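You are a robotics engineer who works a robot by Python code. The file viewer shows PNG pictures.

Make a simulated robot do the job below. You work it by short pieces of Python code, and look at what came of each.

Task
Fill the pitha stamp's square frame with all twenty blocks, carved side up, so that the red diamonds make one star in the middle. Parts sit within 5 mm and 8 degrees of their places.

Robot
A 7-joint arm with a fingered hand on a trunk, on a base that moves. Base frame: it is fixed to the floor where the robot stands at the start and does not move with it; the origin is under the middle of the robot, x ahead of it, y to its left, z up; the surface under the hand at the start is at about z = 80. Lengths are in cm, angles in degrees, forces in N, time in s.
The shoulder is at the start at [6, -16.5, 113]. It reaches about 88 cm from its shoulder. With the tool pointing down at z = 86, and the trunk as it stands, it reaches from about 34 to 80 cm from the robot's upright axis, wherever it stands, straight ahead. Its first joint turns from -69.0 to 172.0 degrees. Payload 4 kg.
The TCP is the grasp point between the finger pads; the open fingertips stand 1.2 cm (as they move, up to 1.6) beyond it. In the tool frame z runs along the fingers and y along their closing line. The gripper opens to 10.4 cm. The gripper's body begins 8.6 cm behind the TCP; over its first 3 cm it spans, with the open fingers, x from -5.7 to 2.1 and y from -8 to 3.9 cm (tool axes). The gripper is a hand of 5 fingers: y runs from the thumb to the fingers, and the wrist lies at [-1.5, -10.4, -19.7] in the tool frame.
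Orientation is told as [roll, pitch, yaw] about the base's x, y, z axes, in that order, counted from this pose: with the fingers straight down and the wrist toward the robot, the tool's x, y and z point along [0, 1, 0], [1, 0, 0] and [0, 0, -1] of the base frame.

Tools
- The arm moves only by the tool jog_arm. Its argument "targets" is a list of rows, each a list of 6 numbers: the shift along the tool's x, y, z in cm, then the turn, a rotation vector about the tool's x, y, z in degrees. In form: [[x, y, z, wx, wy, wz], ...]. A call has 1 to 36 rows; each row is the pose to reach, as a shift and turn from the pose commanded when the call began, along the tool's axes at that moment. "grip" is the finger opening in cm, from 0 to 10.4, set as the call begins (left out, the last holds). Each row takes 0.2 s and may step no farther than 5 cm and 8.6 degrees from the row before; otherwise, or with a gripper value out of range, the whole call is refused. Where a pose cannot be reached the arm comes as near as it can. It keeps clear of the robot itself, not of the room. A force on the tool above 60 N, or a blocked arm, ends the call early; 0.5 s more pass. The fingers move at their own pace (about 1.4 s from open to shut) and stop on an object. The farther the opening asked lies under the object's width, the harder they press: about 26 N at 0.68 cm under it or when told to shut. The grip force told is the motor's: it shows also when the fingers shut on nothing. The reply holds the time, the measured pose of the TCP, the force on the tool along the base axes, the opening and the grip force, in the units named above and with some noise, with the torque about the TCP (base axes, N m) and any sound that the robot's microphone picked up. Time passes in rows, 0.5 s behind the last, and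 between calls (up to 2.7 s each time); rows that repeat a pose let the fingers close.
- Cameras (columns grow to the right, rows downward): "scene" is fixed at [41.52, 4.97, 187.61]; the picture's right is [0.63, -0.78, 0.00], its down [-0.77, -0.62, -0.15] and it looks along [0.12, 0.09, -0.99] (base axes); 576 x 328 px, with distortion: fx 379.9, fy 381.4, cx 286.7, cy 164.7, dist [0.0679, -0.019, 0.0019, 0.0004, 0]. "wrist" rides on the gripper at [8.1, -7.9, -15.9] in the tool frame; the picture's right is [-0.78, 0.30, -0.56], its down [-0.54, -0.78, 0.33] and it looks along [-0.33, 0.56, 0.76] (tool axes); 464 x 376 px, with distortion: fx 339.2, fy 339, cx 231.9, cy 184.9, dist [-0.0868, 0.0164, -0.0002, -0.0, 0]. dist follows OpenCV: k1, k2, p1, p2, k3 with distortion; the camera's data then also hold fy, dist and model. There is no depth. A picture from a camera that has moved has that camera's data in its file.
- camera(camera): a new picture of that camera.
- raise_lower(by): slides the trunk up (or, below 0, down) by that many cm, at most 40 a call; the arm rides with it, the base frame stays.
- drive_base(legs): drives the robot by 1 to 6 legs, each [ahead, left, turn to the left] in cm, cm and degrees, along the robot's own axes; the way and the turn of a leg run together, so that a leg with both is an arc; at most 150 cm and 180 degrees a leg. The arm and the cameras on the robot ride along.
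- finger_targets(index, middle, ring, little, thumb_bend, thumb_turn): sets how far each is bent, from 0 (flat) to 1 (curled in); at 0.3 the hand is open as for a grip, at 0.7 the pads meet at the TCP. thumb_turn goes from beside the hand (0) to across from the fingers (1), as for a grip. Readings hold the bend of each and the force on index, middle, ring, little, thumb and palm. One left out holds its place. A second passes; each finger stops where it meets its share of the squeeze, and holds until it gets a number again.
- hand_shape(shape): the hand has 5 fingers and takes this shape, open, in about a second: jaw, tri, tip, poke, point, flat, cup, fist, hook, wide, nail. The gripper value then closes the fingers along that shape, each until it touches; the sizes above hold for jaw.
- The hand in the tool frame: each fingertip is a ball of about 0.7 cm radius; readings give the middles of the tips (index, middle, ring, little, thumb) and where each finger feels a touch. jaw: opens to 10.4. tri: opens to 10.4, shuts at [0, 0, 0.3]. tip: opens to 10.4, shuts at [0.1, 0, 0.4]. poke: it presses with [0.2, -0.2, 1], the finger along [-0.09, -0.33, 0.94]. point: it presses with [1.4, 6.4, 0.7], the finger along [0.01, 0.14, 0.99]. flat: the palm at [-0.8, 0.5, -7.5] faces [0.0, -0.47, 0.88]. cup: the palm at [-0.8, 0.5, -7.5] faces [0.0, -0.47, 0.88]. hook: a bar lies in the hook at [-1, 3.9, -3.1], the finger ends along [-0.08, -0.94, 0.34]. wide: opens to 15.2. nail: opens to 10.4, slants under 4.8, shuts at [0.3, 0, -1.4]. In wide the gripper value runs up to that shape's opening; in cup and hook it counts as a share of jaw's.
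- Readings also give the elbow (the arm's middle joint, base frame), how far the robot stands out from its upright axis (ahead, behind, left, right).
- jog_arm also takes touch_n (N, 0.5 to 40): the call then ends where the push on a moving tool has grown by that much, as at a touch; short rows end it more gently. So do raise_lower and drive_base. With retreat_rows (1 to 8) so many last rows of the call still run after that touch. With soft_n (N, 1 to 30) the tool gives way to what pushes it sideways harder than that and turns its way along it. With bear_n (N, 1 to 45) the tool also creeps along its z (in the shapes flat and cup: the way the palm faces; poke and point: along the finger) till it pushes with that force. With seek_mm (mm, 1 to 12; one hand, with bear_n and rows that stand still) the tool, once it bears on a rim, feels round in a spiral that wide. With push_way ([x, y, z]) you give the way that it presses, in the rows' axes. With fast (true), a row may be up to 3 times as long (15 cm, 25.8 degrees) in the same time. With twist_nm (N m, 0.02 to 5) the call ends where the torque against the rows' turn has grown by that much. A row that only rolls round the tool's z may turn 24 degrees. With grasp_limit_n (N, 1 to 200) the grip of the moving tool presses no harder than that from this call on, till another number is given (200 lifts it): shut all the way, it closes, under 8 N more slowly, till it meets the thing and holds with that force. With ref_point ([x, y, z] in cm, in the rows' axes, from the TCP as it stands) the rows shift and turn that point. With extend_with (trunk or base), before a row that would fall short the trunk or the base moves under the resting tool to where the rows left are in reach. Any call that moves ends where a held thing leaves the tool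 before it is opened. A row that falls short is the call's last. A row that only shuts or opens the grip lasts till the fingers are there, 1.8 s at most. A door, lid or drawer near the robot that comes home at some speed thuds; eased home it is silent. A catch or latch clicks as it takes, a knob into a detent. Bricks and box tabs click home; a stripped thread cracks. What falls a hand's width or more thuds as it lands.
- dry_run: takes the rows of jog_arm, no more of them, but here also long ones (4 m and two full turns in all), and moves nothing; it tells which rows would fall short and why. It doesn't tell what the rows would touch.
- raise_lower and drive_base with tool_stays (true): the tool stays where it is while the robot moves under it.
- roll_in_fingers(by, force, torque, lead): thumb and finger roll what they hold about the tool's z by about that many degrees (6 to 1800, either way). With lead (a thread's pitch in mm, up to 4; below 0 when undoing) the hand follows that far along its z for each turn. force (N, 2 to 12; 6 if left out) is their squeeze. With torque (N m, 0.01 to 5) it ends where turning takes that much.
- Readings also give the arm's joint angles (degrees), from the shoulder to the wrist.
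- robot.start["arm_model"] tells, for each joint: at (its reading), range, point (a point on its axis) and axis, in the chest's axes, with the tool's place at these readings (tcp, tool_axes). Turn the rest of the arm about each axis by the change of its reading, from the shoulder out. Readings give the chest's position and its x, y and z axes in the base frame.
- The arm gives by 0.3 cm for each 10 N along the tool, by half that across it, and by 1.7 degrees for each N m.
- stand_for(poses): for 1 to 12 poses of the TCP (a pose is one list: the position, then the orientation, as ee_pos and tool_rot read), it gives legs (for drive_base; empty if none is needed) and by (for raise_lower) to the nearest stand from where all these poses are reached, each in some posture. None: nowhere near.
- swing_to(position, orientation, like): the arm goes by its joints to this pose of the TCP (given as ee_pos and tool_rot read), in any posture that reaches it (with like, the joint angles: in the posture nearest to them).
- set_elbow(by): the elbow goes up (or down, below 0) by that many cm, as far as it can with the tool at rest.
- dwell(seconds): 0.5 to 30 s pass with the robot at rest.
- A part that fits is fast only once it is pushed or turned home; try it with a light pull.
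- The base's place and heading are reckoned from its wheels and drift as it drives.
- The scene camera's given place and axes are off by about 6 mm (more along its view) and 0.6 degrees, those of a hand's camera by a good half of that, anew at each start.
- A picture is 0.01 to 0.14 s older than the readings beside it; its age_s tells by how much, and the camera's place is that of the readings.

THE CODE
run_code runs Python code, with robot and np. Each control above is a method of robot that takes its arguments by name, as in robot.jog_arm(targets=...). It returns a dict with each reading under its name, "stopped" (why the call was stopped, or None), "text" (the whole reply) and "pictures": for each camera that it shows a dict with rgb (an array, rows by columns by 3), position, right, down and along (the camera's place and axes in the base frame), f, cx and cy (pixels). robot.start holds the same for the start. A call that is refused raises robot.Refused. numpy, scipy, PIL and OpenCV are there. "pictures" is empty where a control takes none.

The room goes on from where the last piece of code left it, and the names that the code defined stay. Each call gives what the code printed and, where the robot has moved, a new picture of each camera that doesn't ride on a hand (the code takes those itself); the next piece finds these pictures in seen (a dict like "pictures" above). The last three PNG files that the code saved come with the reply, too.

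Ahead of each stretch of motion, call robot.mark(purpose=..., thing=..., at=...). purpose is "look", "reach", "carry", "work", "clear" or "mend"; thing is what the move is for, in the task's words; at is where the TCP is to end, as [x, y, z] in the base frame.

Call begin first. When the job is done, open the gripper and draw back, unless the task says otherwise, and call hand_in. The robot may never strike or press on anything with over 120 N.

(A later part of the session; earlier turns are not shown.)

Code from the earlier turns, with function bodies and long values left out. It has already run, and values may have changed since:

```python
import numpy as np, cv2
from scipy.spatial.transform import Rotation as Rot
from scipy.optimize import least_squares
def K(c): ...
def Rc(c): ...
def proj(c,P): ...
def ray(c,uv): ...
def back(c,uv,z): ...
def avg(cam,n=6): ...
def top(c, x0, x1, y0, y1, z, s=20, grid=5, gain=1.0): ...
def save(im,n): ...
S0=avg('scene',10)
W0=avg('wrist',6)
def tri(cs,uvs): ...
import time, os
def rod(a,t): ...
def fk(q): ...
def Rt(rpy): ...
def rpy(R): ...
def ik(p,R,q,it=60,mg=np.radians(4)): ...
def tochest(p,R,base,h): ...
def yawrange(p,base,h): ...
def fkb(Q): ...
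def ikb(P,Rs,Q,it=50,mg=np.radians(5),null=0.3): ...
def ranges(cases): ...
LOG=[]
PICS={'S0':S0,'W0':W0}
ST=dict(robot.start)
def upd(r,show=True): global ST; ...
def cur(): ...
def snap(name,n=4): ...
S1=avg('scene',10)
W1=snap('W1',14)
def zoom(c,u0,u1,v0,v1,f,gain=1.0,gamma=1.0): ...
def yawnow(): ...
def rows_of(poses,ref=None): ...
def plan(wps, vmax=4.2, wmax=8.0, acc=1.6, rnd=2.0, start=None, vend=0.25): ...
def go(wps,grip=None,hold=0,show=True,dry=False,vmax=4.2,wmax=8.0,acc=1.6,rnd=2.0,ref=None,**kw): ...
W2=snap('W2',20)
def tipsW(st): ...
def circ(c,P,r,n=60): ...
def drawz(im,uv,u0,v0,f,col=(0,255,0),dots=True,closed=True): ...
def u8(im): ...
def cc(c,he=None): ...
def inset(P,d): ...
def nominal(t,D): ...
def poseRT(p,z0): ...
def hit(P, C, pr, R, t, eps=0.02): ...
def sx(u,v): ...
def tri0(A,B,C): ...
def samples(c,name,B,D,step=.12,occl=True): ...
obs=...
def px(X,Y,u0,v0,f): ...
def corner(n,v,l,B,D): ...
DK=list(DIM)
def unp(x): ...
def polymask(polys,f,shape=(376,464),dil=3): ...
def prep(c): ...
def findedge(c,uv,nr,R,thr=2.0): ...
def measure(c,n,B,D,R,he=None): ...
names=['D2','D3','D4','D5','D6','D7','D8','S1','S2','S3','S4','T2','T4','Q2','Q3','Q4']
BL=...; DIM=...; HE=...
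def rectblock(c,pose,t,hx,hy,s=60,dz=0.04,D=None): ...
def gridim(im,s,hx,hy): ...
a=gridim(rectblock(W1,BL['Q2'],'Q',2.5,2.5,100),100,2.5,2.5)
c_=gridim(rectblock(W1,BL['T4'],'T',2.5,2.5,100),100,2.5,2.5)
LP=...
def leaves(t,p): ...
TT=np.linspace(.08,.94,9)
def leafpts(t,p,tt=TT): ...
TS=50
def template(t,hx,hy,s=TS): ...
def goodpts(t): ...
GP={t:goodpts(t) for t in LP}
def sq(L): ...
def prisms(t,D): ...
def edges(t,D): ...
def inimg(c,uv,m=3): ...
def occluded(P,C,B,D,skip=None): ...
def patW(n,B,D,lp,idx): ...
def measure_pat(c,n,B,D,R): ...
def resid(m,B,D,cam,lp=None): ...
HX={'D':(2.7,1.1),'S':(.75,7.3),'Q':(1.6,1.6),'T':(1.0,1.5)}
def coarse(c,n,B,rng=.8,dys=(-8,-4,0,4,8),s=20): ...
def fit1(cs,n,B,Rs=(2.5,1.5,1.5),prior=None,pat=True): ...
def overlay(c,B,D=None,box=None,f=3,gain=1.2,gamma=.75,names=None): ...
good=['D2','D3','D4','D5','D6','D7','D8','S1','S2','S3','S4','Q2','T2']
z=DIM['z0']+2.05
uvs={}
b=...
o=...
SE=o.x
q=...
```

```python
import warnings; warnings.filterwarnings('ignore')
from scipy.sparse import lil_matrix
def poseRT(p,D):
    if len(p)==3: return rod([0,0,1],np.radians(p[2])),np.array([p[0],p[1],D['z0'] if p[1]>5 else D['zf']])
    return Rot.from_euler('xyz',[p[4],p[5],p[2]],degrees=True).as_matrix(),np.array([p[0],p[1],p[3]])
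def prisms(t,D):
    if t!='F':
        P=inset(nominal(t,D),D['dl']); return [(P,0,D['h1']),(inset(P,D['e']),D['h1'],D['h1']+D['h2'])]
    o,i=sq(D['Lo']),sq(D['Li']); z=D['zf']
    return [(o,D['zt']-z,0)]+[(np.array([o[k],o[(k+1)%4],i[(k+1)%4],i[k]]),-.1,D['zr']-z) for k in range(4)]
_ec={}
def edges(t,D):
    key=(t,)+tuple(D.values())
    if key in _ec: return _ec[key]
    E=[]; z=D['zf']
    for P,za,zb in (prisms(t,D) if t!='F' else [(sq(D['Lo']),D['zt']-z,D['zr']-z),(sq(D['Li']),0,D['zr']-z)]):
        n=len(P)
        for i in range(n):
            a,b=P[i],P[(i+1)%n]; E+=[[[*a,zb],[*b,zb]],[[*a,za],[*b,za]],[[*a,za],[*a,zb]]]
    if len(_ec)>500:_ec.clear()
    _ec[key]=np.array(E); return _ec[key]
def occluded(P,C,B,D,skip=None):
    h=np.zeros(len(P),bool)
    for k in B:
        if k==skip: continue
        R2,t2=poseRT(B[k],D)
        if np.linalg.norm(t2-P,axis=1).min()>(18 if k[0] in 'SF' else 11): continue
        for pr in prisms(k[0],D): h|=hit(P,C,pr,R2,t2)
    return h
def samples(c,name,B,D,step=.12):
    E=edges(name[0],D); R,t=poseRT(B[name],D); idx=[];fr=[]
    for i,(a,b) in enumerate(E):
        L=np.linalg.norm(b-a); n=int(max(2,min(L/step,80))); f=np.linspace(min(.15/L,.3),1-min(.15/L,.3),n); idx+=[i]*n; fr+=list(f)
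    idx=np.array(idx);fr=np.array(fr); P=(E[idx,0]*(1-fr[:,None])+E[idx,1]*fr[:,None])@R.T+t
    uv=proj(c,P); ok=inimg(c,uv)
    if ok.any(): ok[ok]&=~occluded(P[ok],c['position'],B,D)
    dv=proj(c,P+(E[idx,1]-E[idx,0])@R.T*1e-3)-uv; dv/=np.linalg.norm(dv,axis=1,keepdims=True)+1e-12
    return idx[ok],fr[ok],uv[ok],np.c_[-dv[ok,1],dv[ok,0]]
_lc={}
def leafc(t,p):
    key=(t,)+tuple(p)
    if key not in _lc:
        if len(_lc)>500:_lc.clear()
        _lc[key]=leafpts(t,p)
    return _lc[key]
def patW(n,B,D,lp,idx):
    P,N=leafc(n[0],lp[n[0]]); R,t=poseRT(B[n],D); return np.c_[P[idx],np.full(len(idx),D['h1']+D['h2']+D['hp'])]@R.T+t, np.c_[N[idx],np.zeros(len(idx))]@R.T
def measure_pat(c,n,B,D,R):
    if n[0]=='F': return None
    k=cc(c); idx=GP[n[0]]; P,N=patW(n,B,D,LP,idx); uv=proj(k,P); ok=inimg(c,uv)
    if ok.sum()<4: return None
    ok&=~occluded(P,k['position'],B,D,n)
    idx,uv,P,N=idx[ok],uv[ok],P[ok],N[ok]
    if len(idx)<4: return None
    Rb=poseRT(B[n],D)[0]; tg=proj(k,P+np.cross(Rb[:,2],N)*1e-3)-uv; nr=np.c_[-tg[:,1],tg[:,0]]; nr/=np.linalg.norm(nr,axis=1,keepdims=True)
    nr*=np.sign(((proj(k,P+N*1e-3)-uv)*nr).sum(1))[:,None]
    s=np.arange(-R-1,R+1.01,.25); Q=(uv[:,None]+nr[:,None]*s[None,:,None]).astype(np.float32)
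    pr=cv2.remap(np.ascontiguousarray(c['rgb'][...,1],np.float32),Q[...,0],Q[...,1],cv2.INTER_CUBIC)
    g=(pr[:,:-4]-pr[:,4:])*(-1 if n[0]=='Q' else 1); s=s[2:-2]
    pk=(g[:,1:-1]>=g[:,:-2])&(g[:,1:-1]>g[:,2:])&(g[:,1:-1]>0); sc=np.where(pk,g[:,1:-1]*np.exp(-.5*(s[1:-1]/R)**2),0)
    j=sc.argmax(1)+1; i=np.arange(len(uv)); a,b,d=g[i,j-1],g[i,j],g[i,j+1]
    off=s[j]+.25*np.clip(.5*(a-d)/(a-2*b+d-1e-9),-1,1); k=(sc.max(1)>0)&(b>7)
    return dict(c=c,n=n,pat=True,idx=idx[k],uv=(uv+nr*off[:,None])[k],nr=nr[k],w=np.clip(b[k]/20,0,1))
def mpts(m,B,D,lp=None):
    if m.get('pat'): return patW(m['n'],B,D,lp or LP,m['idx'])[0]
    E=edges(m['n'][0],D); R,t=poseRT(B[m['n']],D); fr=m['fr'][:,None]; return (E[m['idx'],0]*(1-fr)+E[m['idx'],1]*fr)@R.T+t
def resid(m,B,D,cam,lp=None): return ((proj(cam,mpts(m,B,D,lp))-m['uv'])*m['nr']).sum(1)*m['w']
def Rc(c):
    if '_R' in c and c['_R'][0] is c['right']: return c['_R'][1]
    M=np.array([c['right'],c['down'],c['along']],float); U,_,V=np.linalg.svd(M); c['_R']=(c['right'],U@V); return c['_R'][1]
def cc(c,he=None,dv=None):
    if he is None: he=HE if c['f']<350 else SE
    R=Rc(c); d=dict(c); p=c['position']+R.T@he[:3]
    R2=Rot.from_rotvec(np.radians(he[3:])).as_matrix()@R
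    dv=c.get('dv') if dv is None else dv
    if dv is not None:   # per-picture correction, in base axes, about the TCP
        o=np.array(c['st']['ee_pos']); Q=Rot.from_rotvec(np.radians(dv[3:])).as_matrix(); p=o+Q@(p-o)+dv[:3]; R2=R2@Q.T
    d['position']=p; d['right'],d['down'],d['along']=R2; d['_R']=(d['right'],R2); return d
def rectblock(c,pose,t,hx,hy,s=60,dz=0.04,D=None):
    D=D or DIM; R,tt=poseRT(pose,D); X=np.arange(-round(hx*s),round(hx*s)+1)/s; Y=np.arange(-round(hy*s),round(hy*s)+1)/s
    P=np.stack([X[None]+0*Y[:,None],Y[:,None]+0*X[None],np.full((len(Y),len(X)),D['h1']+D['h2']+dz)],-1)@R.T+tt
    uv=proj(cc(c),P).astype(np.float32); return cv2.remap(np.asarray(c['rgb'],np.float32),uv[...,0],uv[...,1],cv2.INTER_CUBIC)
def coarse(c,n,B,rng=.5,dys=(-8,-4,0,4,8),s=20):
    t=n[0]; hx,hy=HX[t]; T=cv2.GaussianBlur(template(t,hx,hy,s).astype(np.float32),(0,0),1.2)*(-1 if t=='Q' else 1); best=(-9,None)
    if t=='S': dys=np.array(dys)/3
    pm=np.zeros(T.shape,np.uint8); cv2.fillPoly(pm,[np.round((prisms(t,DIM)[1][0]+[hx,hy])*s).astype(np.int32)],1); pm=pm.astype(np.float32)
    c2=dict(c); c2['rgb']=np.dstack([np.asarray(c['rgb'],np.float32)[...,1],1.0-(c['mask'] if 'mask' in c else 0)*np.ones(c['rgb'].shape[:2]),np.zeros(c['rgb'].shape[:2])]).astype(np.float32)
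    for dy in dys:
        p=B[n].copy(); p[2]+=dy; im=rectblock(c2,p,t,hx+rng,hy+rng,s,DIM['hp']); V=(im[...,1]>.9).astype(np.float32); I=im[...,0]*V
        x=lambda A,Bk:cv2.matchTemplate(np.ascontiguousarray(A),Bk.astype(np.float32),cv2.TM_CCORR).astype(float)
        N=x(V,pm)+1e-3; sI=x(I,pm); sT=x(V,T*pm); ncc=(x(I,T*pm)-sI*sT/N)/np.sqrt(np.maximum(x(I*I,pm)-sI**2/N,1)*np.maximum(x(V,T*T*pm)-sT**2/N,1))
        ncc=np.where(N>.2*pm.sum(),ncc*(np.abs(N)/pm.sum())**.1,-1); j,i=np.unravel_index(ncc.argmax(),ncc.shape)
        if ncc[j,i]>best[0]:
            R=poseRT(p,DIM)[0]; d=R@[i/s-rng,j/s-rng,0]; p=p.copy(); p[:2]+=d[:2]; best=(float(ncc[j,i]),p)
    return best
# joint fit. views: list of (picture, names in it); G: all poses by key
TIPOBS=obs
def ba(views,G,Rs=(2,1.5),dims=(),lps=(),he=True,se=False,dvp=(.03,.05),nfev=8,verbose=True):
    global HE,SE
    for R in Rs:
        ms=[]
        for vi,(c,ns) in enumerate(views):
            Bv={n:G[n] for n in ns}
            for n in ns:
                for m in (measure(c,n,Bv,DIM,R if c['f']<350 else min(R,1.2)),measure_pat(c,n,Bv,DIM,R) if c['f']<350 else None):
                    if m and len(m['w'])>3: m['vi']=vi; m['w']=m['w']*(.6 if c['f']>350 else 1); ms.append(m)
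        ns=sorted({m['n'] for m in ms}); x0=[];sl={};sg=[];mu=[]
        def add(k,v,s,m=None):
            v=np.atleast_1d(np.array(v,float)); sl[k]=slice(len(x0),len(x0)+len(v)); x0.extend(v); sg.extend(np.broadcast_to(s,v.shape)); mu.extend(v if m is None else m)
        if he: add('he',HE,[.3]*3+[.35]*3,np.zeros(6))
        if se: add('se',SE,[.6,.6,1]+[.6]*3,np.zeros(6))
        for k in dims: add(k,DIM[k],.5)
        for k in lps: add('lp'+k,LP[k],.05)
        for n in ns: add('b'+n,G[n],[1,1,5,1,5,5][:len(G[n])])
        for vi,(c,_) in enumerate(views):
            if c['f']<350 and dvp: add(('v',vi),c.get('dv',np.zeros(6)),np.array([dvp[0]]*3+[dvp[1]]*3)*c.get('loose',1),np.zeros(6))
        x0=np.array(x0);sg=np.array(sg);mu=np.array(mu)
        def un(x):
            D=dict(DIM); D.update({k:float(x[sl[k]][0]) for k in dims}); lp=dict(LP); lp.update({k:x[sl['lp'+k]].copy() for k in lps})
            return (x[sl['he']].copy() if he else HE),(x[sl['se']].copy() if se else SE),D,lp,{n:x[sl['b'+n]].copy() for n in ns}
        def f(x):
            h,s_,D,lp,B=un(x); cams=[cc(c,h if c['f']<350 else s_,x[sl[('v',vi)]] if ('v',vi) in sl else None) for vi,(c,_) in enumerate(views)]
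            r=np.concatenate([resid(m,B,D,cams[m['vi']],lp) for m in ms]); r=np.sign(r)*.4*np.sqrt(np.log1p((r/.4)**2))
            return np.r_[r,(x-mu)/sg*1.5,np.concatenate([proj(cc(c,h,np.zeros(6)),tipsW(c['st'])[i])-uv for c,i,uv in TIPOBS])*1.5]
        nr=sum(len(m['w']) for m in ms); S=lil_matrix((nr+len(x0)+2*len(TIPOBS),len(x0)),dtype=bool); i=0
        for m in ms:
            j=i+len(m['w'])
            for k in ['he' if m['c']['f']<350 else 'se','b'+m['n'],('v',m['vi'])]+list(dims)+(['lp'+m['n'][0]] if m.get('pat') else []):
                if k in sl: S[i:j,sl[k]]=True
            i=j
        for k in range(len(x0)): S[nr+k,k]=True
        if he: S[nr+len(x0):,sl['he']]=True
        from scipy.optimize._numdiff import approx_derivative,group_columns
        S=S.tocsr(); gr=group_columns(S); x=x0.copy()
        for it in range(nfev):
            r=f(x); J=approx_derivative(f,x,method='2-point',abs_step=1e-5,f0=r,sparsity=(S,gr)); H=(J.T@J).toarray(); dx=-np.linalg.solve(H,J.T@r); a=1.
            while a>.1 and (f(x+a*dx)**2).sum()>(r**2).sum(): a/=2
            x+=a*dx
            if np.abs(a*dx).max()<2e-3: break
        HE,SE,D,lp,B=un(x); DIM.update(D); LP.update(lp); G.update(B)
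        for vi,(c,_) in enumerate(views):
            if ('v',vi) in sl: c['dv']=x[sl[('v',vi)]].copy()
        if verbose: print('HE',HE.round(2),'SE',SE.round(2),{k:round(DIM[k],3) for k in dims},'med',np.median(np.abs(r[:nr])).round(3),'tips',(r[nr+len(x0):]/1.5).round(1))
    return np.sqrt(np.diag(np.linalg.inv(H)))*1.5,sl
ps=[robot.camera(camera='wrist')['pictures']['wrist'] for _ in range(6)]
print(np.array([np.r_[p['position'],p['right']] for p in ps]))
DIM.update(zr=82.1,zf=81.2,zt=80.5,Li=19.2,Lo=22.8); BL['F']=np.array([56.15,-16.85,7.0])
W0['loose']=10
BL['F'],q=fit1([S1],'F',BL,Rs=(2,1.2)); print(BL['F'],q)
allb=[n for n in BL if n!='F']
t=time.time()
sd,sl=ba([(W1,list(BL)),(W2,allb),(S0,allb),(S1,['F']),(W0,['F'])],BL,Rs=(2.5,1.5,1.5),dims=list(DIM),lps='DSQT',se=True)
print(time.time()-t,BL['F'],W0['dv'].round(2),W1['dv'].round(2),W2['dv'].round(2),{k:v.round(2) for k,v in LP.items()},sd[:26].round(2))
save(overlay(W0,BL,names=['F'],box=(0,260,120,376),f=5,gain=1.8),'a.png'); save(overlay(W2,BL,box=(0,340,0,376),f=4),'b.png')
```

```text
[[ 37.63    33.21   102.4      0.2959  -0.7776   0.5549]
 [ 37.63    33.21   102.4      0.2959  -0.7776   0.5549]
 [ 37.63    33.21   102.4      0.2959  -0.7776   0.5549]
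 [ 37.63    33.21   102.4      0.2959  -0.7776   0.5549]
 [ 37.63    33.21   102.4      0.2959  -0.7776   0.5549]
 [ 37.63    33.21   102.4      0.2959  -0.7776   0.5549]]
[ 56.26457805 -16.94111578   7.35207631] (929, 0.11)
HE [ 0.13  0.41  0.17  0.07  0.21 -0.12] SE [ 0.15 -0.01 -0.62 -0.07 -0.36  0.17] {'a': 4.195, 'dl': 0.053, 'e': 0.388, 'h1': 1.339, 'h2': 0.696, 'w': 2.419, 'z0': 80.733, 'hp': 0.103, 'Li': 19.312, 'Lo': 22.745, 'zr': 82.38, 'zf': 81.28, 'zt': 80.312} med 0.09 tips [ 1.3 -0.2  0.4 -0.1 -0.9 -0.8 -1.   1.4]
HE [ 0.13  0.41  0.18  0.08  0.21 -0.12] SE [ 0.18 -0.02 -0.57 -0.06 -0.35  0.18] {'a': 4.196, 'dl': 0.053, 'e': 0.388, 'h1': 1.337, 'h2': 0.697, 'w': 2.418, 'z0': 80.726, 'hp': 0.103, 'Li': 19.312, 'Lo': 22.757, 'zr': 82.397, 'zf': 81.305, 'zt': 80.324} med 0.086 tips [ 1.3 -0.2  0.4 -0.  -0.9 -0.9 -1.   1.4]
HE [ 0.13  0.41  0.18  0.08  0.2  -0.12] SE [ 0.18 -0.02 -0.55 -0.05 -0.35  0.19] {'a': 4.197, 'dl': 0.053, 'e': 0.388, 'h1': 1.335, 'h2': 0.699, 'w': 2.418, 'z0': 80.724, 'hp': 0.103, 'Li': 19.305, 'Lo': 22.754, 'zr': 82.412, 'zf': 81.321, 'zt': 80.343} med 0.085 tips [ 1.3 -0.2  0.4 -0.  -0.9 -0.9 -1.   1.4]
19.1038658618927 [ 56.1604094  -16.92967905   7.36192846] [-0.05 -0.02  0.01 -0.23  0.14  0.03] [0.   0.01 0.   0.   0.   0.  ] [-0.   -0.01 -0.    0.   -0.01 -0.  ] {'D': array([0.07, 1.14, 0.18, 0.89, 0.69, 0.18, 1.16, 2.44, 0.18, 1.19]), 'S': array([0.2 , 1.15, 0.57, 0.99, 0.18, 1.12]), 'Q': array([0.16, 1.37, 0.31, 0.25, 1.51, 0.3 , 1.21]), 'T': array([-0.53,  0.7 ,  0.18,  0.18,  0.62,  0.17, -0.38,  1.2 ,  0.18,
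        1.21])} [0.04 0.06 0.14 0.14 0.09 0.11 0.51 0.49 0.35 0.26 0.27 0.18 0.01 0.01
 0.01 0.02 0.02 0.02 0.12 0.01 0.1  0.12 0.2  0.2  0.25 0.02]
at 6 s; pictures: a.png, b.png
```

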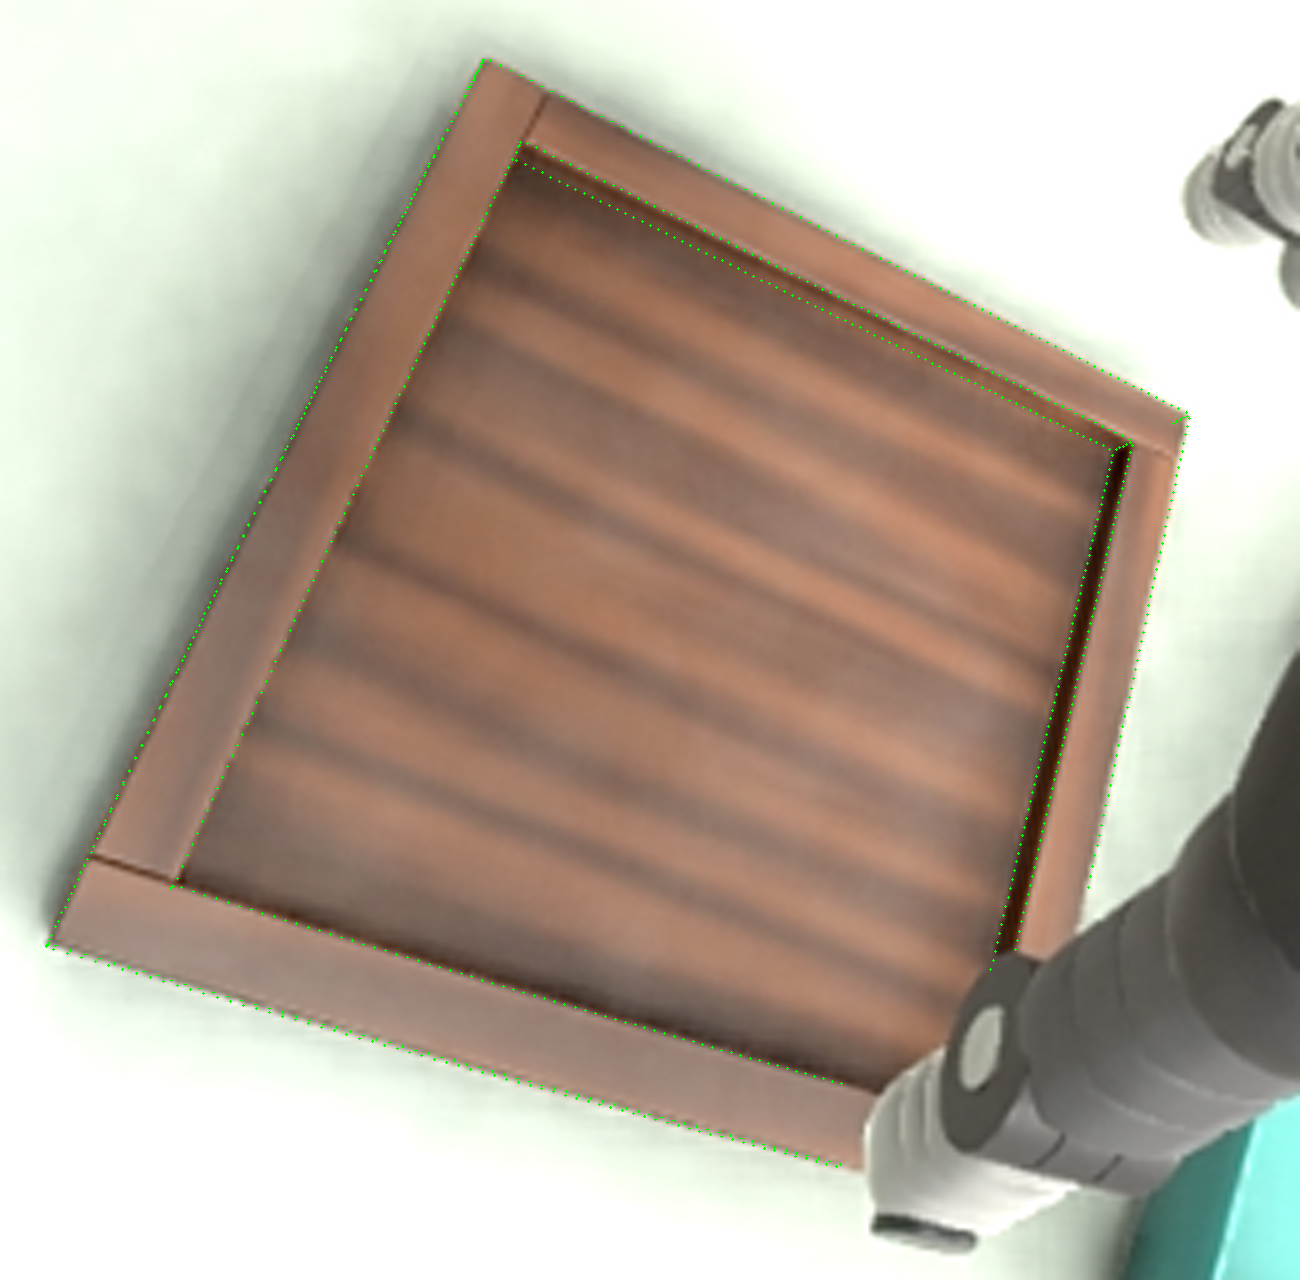

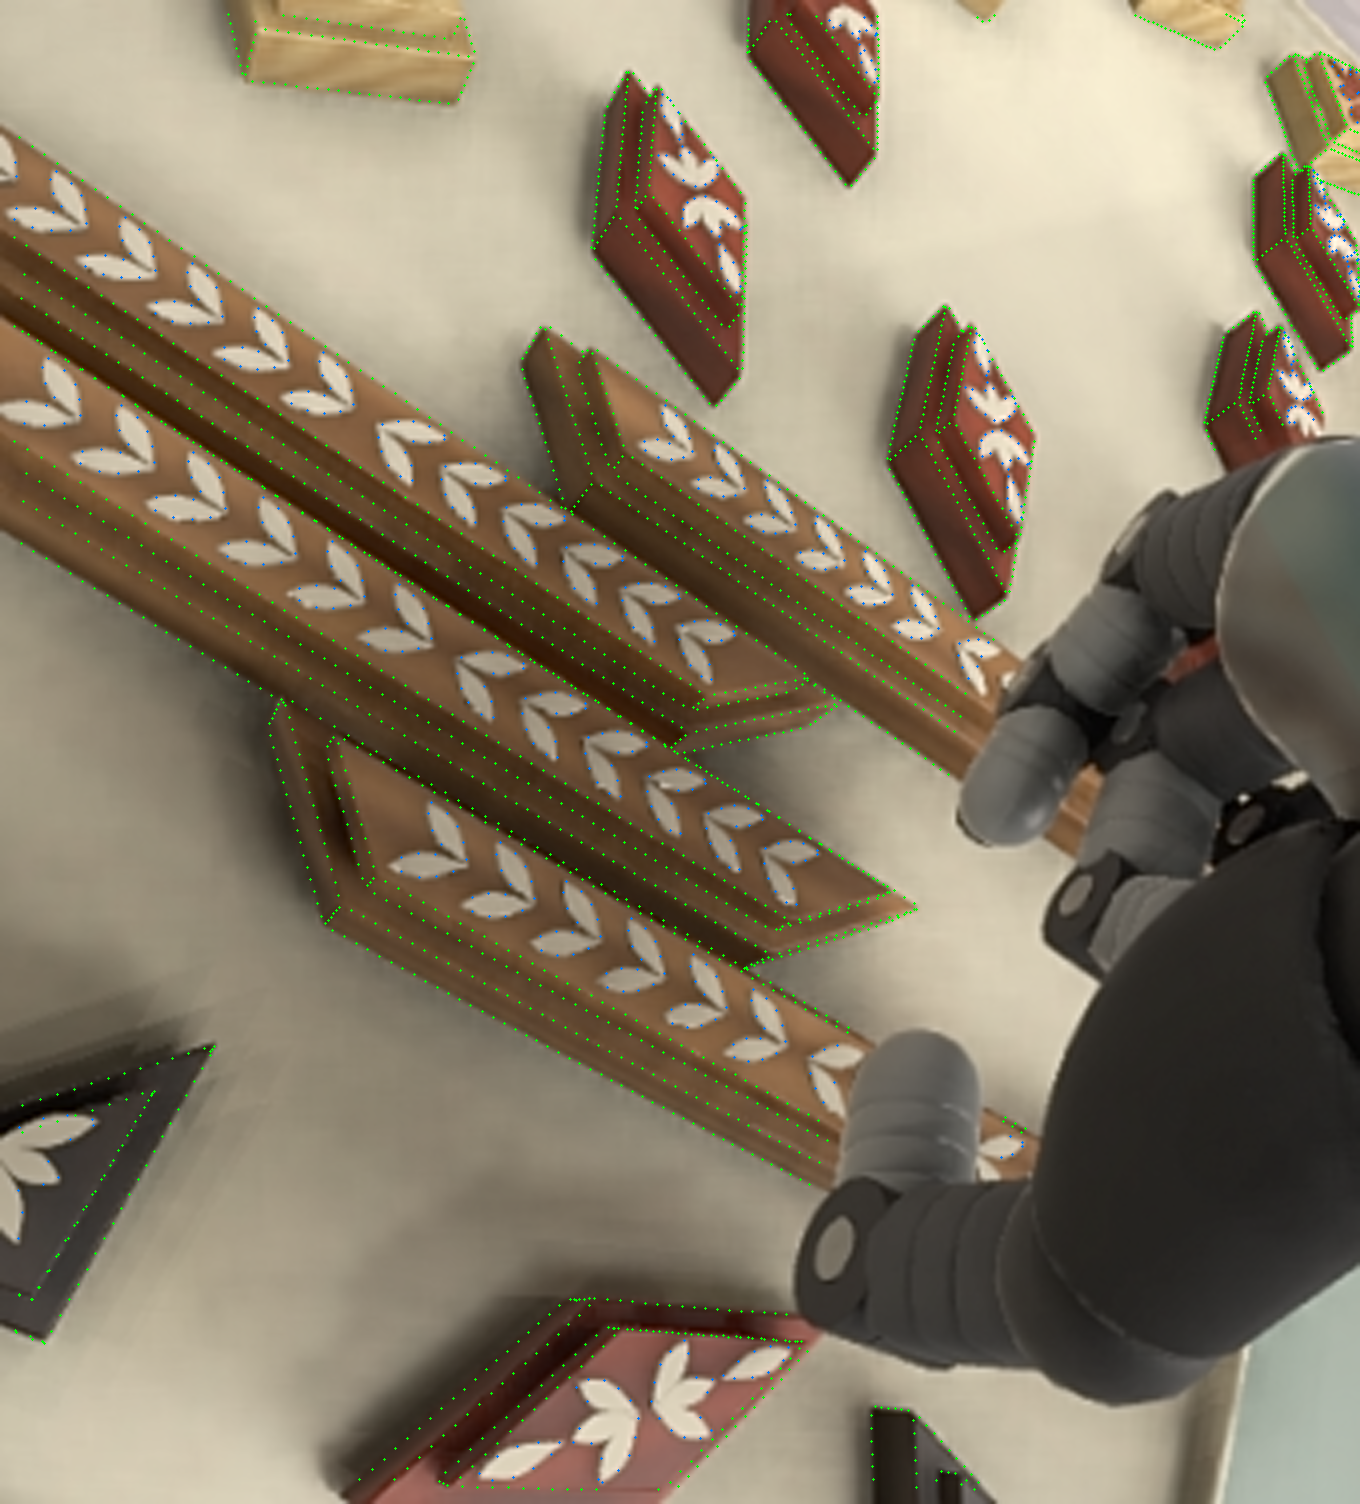

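```python
c=PICS['W2']; Rt0=Rt(c['st']['tool_rot']); print(Rt0.T@(c['position']-c['st']['ee_pos']))
def handmask(c):
    T=proj(cc(c,None,np.zeros(6)),tipsW(c['st'])); m=np.zeros((376,464),np.uint8); I=lambda p:tuple(int(round(v)) for v in p)
    cv2.fillPoly(m,[np.round(np.array([(790,480),(820,420),(870,365),(1000,320),(1070,320),(1392,530),(1392,1128),(900,1128),(800,1050),(740,1020),(738,880),(775,885),(800,780),(825,735),(780,700),(800,620)])/3).astype(np.int32)],1)
    di=T[0]-[252,199]; dt=T[4]-[228.5,273]
    cv2.line(m,I(T[0]),I([266,166]+.8*di),1,31); cv2.line(m,I([266,166]+.8*di),I([288,137]+.4*di),1,33)
    cv2.line(m,I(T[4]),I([222,305]+.7*dt),1,38); cv2.line(m,I([218,313]+.7*dt),I([262,318]+.3*dt),1,48)
    c['mask']=cv2.dilate(m,np.ones((5,5),np.uint8))>0
def snap(name,n=4):
    c=avg('wrist',n); c['st']={k:v for k,v in ST.items() if k not in('pictures','text')}; PICS[name]=c; handmask(c); return c
def showmask(im,c,box,f):
    u0,u1,v0,v1=box
    for k in cv2.findContours(c['mask'].astype(np.uint8),cv2.RETR_LIST,cv2.CHAIN_APPROX_NONE)[0]: drawz(im,k[::2,0],u0,v0,f,(255,0,255))
    T=tipsW(c['st'])
    for i,r in((0,.7),(4,.8)): drawz(im,circ(cc(c),T[i],r,24),u0,v0,f,(255,255,0))
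    return im
print(BL['S4'])
robot.mark(purpose='reach',thing='border strip block',at=[44.8,24.3,81.35])
r=go([[44.8,24.32,83.5,0,0,0],[44.8,24.32,81.35,0,0,0]],grip=2.3,touch_n=3,hold=1); print(r['fingertips'],tipsW(r)[[0,4]].round(2))
W3=snap('W3',6); box=(0,340,60,376)
save(showmask(overlay(W3,BL,box=box,f=4),W3,box,4),'a.png')
```

```text
[  8.20379177  -7.8116722  -15.67209552]
[44.83807215 24.66241861 -0.10770189]
t 9.2 pos [44.63, 24.33, 81.69] rot [-0.3, -0.1, 0.0] F [0.5, -0.1, 1.3] gap 2.29 gf 0.1 ff [0.8, 0.1, 0.0, 0.1, 0.0, 0.0] stop stopped in row 5: the force on the tool changed by as much as was asked; the commanded pose now lies on the row's line, as far along as the tool got
   rows 5 q [66.1, 39.6, -93.6, 138.2, 26.7, -96.7, 96.1] elbow [37.01, -8.57, 101.87] chest z 113.09
[[0.3, 1.94, -1.39], [-0.86, -0.45, -4.67], [-2.46, -0.67, -5.45], [-3.57, -0.75, -6.15], [0.25, -1.88, -1.47]] [[46.57 24.64 83.08]
 [42.75 24.59 83.16]]
at 9 s; pictures: scene, a.png
```

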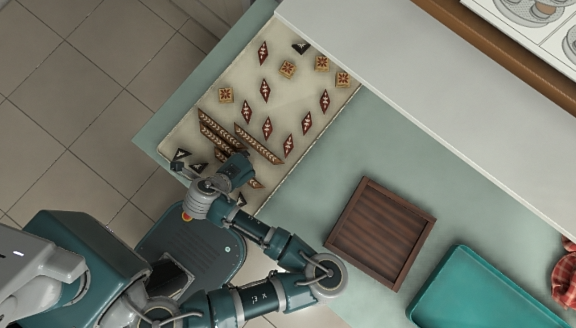

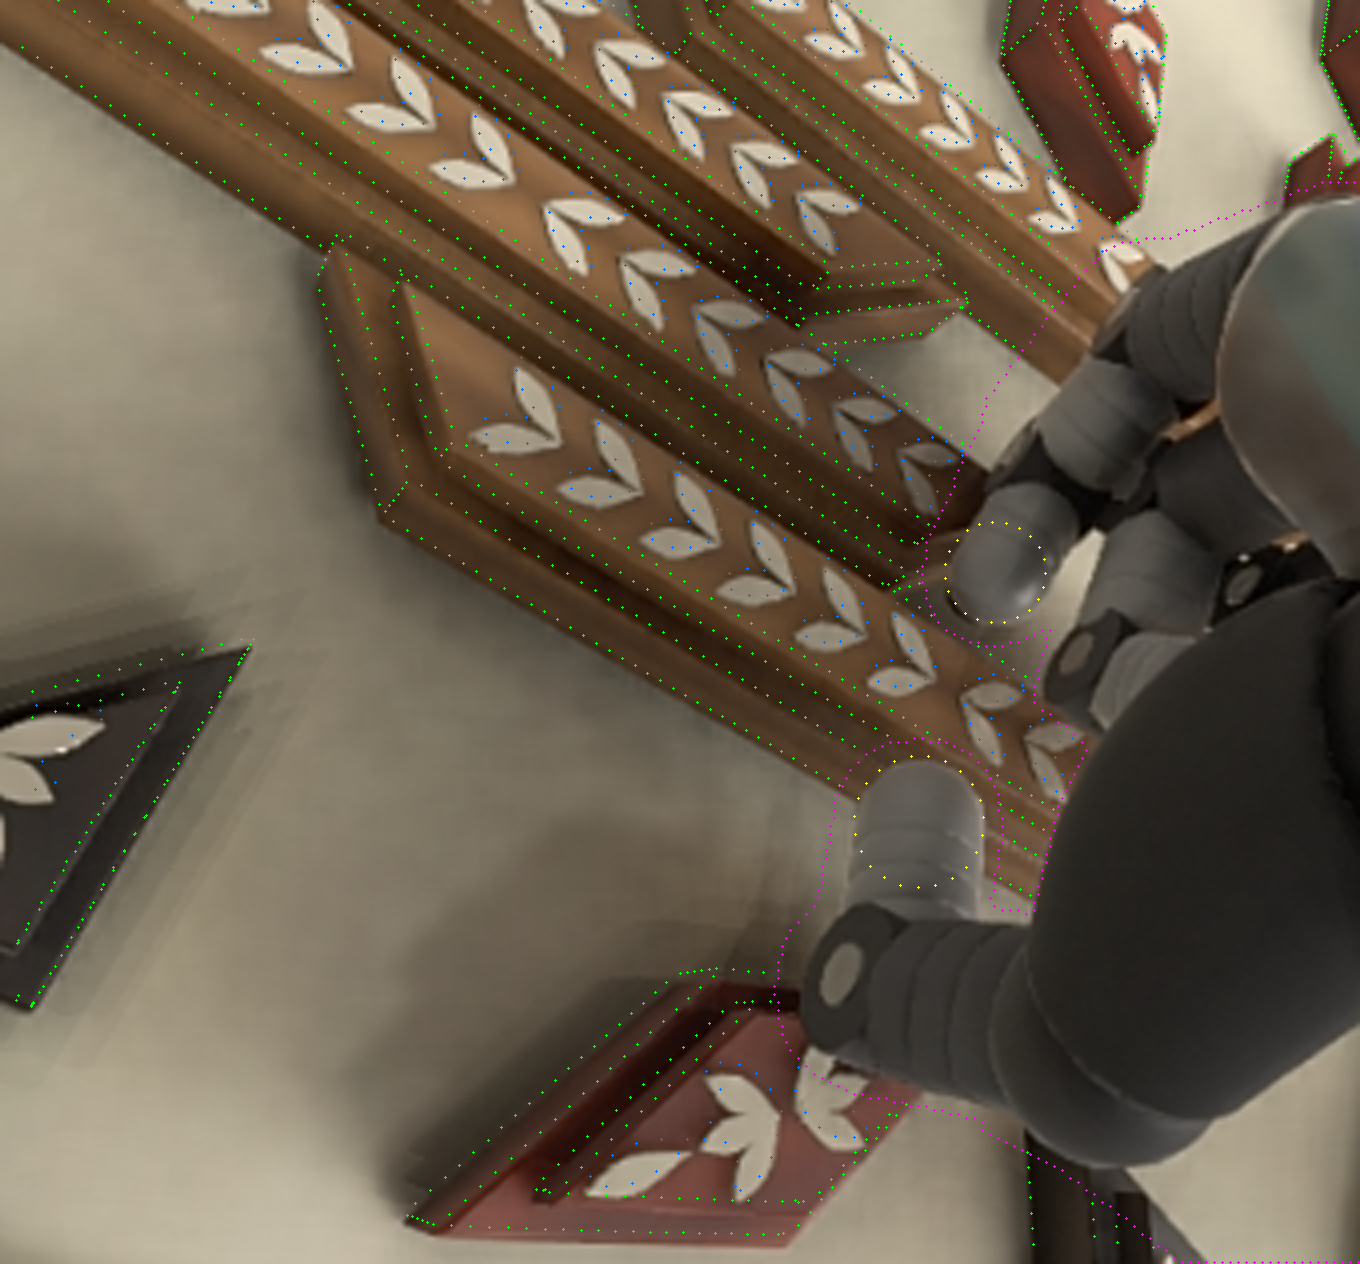

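```python
print(r['text'])
sd,sl=ba([(W1,list(BL)),(W2,allb),(W3,allb),(S0,allb),(S1,['F']),(W0,['F'])],BL,Rs=(3.5,2,1.5),dims=list(DIM),lps='DSQT',se=True,dvp=(.06,.1))
print(BL['S4'],BL['S3'],[c['dv'].round(2) for c in(W1,W2,W3)])
for c in (W0,W1,W2,W3):
    Rt0=Rt(c['st']['tool_rot']); print((Rt0.T@(c['position']-c['st']['ee_pos'])).round(2),(Rc(c)@Rt0).round(4).ravel())
box=(180,300,160,300); save(showmask(overlay(W3,BL,box=box,f=9,gain=1.6,gamma=.6),W3,box,9),'a.png')
```

```text
time: 9.2
ee_pos: [44.63, 24.33, 81.69]
tool_rot: [-0.3, -0.1, 0.0]
contact_force: [0.5, -0.1, 1.3]
ft_torque: [0.01, -0.02, 0.01]
finger_gap: 2.29
grip_force: 0.1
shape: nail
bend: [0.72, 0.93, 0.95, 0.96, 0.5, 1.0]
finger forces: [0.8, 0.1, 0.0, 0.1, 0.0, 0.0]
fingertips: [[0.3, 1.94, -1.39], [-0.86, -0.45, -4.67], [-2.46, -0.67, -5.45], [-3.57, -0.75, -6.15], [0.25, -1.88, -1.47]]
touch: [[0.36, 2.84, -0.94], -, -, -, -]
joint angles: [66.1, 39.6, -93.6, 138.2, 26.7, -96.7, 96.1]
elbow: [37.01, -8.57, 101.87]
joints allow a turn about the tool's z of: [70.0, -270.0]
trunk travel left (down, up): [-62.5, 28.5]
robot x, y, heading: [6.13, 28.06, 0.1]
stands out: [44.7, 24.0, 24.0, 43.3]
chest position: [6.41, 27.64, 113.09]
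chest axes: [[1.0, 0.0007, -0.0019], [-0.0007, 1.0, 0.0022], [0.0019, -0.0022, 1.0]]
stopped in row 5: the force on the tool changed by as much as was asked; the commanded pose now lies on the row's line, as far along as the tool got
HE [ 0.14  0.41  0.19  0.09  0.23 -0.08] SE [ 0.18 -0.02 -0.56 -0.04 -0.35  0.26] {'a': 4.198, 'dl': 0.053, 'e': 0.389, 'h1': 1.346, 'h2': 0.692, 'w': 2.418, 'z0': 80.689, 'hp': 0.105, 'Li': 19.315, 'Lo': 22.758, 'zr': 82.414, 'zf': 81.336, 'zt': 80.347} med 0.108 tips [ 1.3 -0.2  0.3  0.  -0.9 -0.9 -1.   1.4]
HE [ 0.14  0.41  0.18  0.09  0.23 -0.07] SE [ 0.17  0.02 -0.56 -0.05 -0.34  0.24] {'a': 4.198, 'dl': 0.053, 'e': 0.388, 'h1': 1.34, 'h2': 0.696, 'w': 2.419, 'z0': 80.692, 'hp': 0.107, 'Li': 19.286, 'Lo': 22.731, 'zr': 82.428, 'zf': 81.35, 'zt': 80.335} med 0.096 tips [ 1.3 -0.2  0.3 -0.  -0.9 -0.9 -1.   1.4]
HE [ 0.14  0.41  0.18  0.09  0.23 -0.07] SE [ 0.17 -0.01 -0.55 -0.04 -0.34  0.26] {'a': 4.197, 'dl': 0.053, 'e': 0.387, 'h1': 1.339, 'h2': 0.697, 'w': 2.417, 'z0': 80.699, 'hp': 0.107, 'Li': 19.304, 'Lo': 22.753, 'zr': 82.426, 'zf': 81.342, 'zt': 80.354} med 0.094 tips [ 1.3 -0.2  0.3 -0.  -0.9 -0.9 -1.   1.4]
[ 4.47942832e+01  2.46413945e+01 -2.90593821e-02] [47.58284382 32.53258891 -0.20017455] [array([-0.01,  0.01,  0.  , -0.01,  0.02,  0.02]), array([-0.05, -0.02, -0.01, -0.01, -0.02,  0.02]), array([ 0.06,  0.01,  0.01,  0.04, -0.01, -0.05])]
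[  8.16  -7.91 -15.77] [-0.7767  0.295  -0.5565 -0.5336 -0.7776  0.3326 -0.3346  0.5553  0.7614]
[  8.19  -7.83 -15.83] [-0.7767  0.2951 -0.5565 -0.5336 -0.7778  0.3323 -0.3347  0.555   0.7615]
[  8.2   -7.81 -15.67] [-0.776   0.2963 -0.5568 -0.5349 -0.7769  0.3322 -0.3341  0.5556  0.7614]
[  8.17  -7.85 -15.81] [-0.7764  0.2956 -0.5566 -0.5349 -0.776   0.3341 -0.3332  0.5572  0.7606]
at 9 s; pictures: a.png
```

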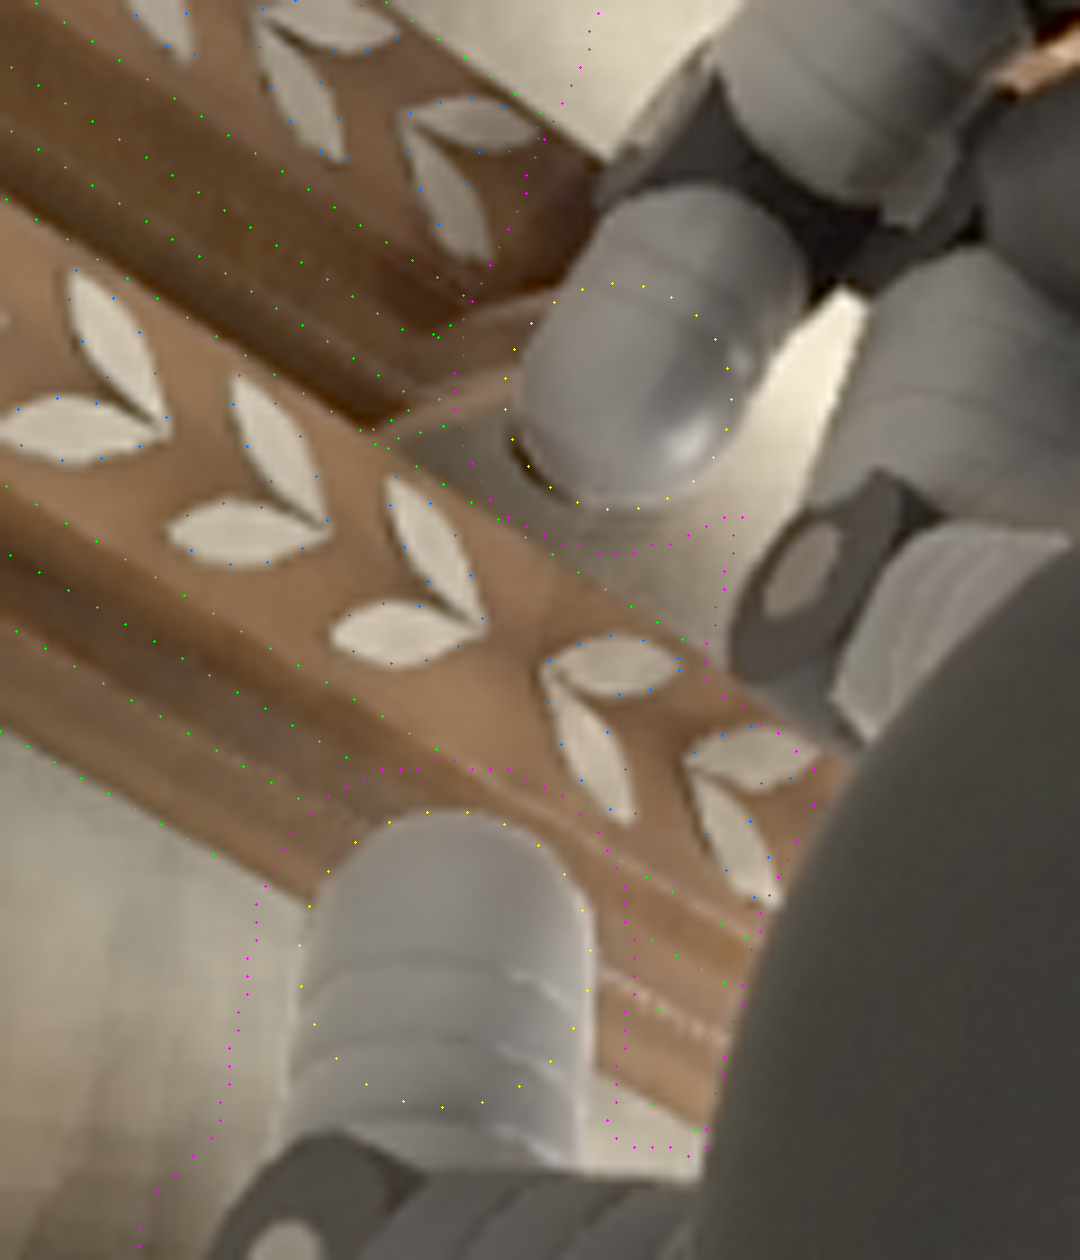

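```python
PAIRS=[]
def upd(r,show=True):
    global ST
    if 'ee_pos' in r:
        ST=dict(r); c=robot.camera(camera='wrist')['pictures']['wrist']; ST['cam']=(np.array(c['position']),Rc(c)); ST.pop('pictures',None)
        LOG.append({k:v for k,v in ST.items() if k!='text'})
        R0=Rt(r['tool_rot']); PAIRS.append((R0.T@(c['position']-r['ee_pos']),Rc(c)@R0))
    if show: print('t',r.get('time'),'pos',r.get('ee_pos'),'rot',r.get('tool_rot'),'F',r.get('contact_force'),'gap',r.get('finger_gap'),'gf',r.get('grip_force'),'ff',[r['finger forces'][i] for i in(0,4)],'tips',[r['fingertips'][i] for i in(0,4)],'touch',r.get('touch'),'cam',PAIRS[-1][0].round(2),'stop',r.get('stopped'),r.get('sound',''))
    return r
p,_=cur()
r=go([[p[0]-.2,p[1]-.45,p[2],0,0,0],[p[0]-.22,p[1]-.5,81.33,0,0,0]],touch_n=2.5,rnd=.3,hold=1); print(ST['cam'][0])
r=upd(robot.jog_arm(targets=[[0]*6],grip=0,grasp_limit_n=8)); print(ST['cam'][0]); print(r['text'])
W4=snap('W4',6); box=(0,340,60,376)
b=coarse(W4,'S4',BL); B4=dict(BL); B4['S4']=b[1]; B4['S4'],q=fit1([W4],'S4',B4); print(B4['S4'],q,fit1([W4],'S3',B4))
save(showmask(overlay(W4,B4,box=box,f=4),W4,box,4),'a.png')
```

```text
t 10.4 pos [44.63, 24.08, 81.73] rot [-0.3, -0.1, 0.0] F [0.3, 0.8, 2.3] gap 2.28 gf 0.0 ff [2.3, 0.1] tips [[0.23, 1.89, -1.43], [0.25, -1.88, -1.47]] touch [[0.06, 3.47, -1.5], None, None, None, None] cam [  8.13  -7.92 -15.73] stop stopped in row 3: the force on the tool changed by as much as was asked; the commanded pose now lies on the row's line, as far along as the tool got 
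   rows 3 q [65.8, 40.3, -93.6, 138.5, 26.3, -96.4, 95.9] elbow [36.57, -9.09, 101.59] chest z 113.09
[36.68 32.29 97.4 ]
t 11.7 pos [44.62, 24.07, 81.75] rot [-0.3, 0.0, 0.0] F [-0.1, 0.9, 3.1] gap 1.03 gf 7.9 ff [6.1, 5.9] tips [[0.26, 1.28, -1.33], [0.32, -1.52, -1.54]] touch [[-0.03, 0.7, -0.88], None, None, None, [0.01, -0.89, -0.85]] cam [  8.12  -7.92 -15.73] stop None 
[36.7  32.27 97.44]
time: 11.7
ee_pos: [44.62, 24.07, 81.75]
tool_rot: [-0.3, 0.0, 0.0]
contact_force: [-0.1, 0.9, 3.1]
mean force: [0.2, -0.24, 1.9]
ft_torque: [0.01, -0.01, 0.06]
finger_gap: 1.03
grip_force: 7.9
shape: nail
bend: [0.74, 0.96, 0.98, 0.99, 0.5, 1.0]
finger forces: [6.1, 0.0, 0.1, 0.1, 5.9, 0.0]
fingertips: [[0.26, 1.28, -1.33], [-0.95, -0.25, -5.08], [-2.52, -0.64, -5.85], [-3.64, -0.78, -6.62], [0.32, -1.52, -1.54]]
touch: [[-0.03, 0.7, -0.88], -, -, -, [0.01, -0.89, -0.85]]
joint angles: [65.9, 40.3, -93.6, 138.5, 26.5, -96.4, 95.9]
elbow: [36.9, -9.06, 102.11]
joints allow a turn about the tool's z of: [70.0, -270.0]
trunk travel left (down, up): [-62.5, 28.5]
robot x, y, heading: [6.13, 28.06, 0.1]
stands out: [44.0, 24.0, 24.0, 43.7]
chest position: [6.4, 27.63, 113.1]
chest axes: [[1.0, 0.0007, -0.0018], [-0.0007, 1.0, 0.0022], [0.0018, -0.0022, 1.0]]
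[44.40862918 24.72261987 -0.67381769] (601, 0.11) (array([47.60531658, 32.56756359, -0.05431988]), (745, 0.12))
at 12 s; pictures: scene, a.png
```

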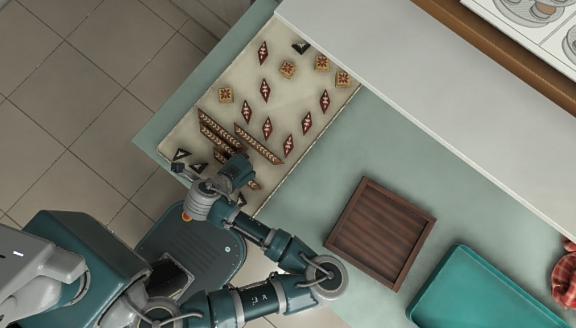

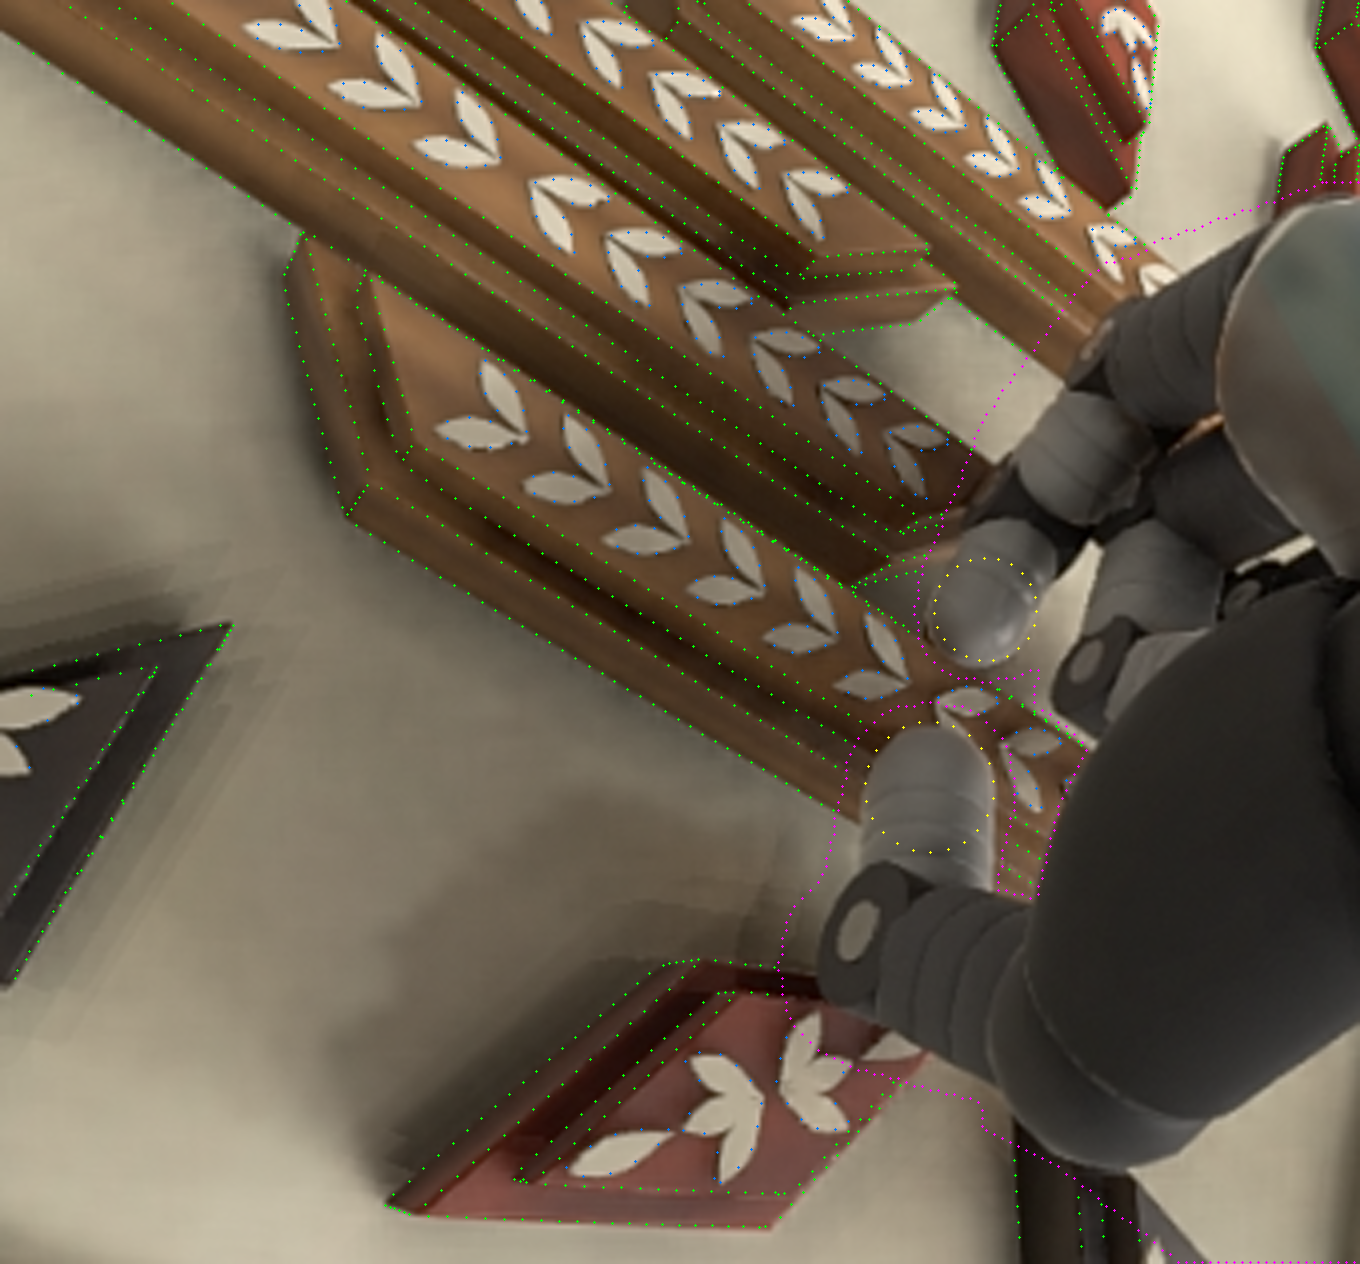

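```python
robot.mark(purpose='mend',thing='border strip block',at=[44.4,24.6,85])
r=upd(robot.jog_arm(targets=[[0]*6],grip=2.2))
r=go([[44.5,24.3,83,0,0,0],[44.4,24.6,85.2,0,0,0]])
r=upd(robot.hand_shape(shape='tip'))
robot.mark(purpose='reach',thing='border strip block',at=[44.4,24.6,84.3])
r=go([[44.4,24.6,84.4,0,0,0]],grip=2.2,hold=5); print(r['fingertips'])
W5=snap('W5',6); box=(0,340,60,376)
B4['S4'],q=fit1([W5],'S4',B4); print(B4['S4'],q,fit1([W5],'S3',B4))
save(showmask(overlay(W5,B4,box=box,f=4,gain=1.5),W5,box,4),'a.png')
```

```text
t 13.0 pos [44.62, 24.07, 81.69] rot [-0.3, 0.0, 0.0] F [-0.5, -0.3, 0.3] gap 2.16 gf 0.1 ff [0.0, 0.2] tips [[0.24, 1.89, -1.35], [0.2, -1.9, -1.56]] touch None cam [  8.26  -7.83 -15.77] stop None 
t 14.0 pos [44.39, 24.65, 85.24] rot [0.1, -0.4, 0.0] F [0.4, 0.1, 0.5] gap 2.22 gf 0.0 ff [0.0, 0.1] tips [[0.22, 1.9, -1.32], [0.2, -1.9, -1.56]] touch None cam [  8.11  -7.86 -15.66] stop None 
   rows 3 q [68.4, 38.9, -89.4, 141.1, 31.9, -100.7, 96.0] elbow [37.71, -8.32, 102.77] chest z 113.09
t 14.9 pos [44.49, 24.57, 85.19] rot [0.1, -0.4, 0.0] F [-0.4, 0.2, -0.2] gap 9.38 gf 0.0 ff [0.1, 0.0] tips [[0.02, 5.54, 0.49], [0.12, -5.86, 0.23]] touch None cam [  8.34  -7.99 -15.8 ] stop None 
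t 16.9 pos [44.35, 24.69, 84.39] rot [-0.2, 0.0, 0.0] F [0.3, 0.4, 0.5] gap 2.49 gf 2.0 ff [0.0, 0.0] tips [[0.07, 1.8, 0.44], [0.01, -2.01, 0.29]] touch None cam [  8.13  -7.91 -15.97] stop None 
   rows 7 q [67.7, 38.7, -89.9, 140.3, 31.3, -100.3, 95.9] elbow [37.69, -8.13, 102.48] chest z 113.09
[[0.07, 1.8, 0.44], [-0.86, -0.37, -4.79], [-2.46, -0.7, -5.66], [-3.56, -0.81, -6.17], [0.01, -2.01, 0.29]]
[44.4327318  24.63804792 -0.79717597] (636, 0.16) (array([47.61319031, 32.61937527, -1.67373543]), (519, 0.28))
at 17 s; pictures: scene, a.png
```

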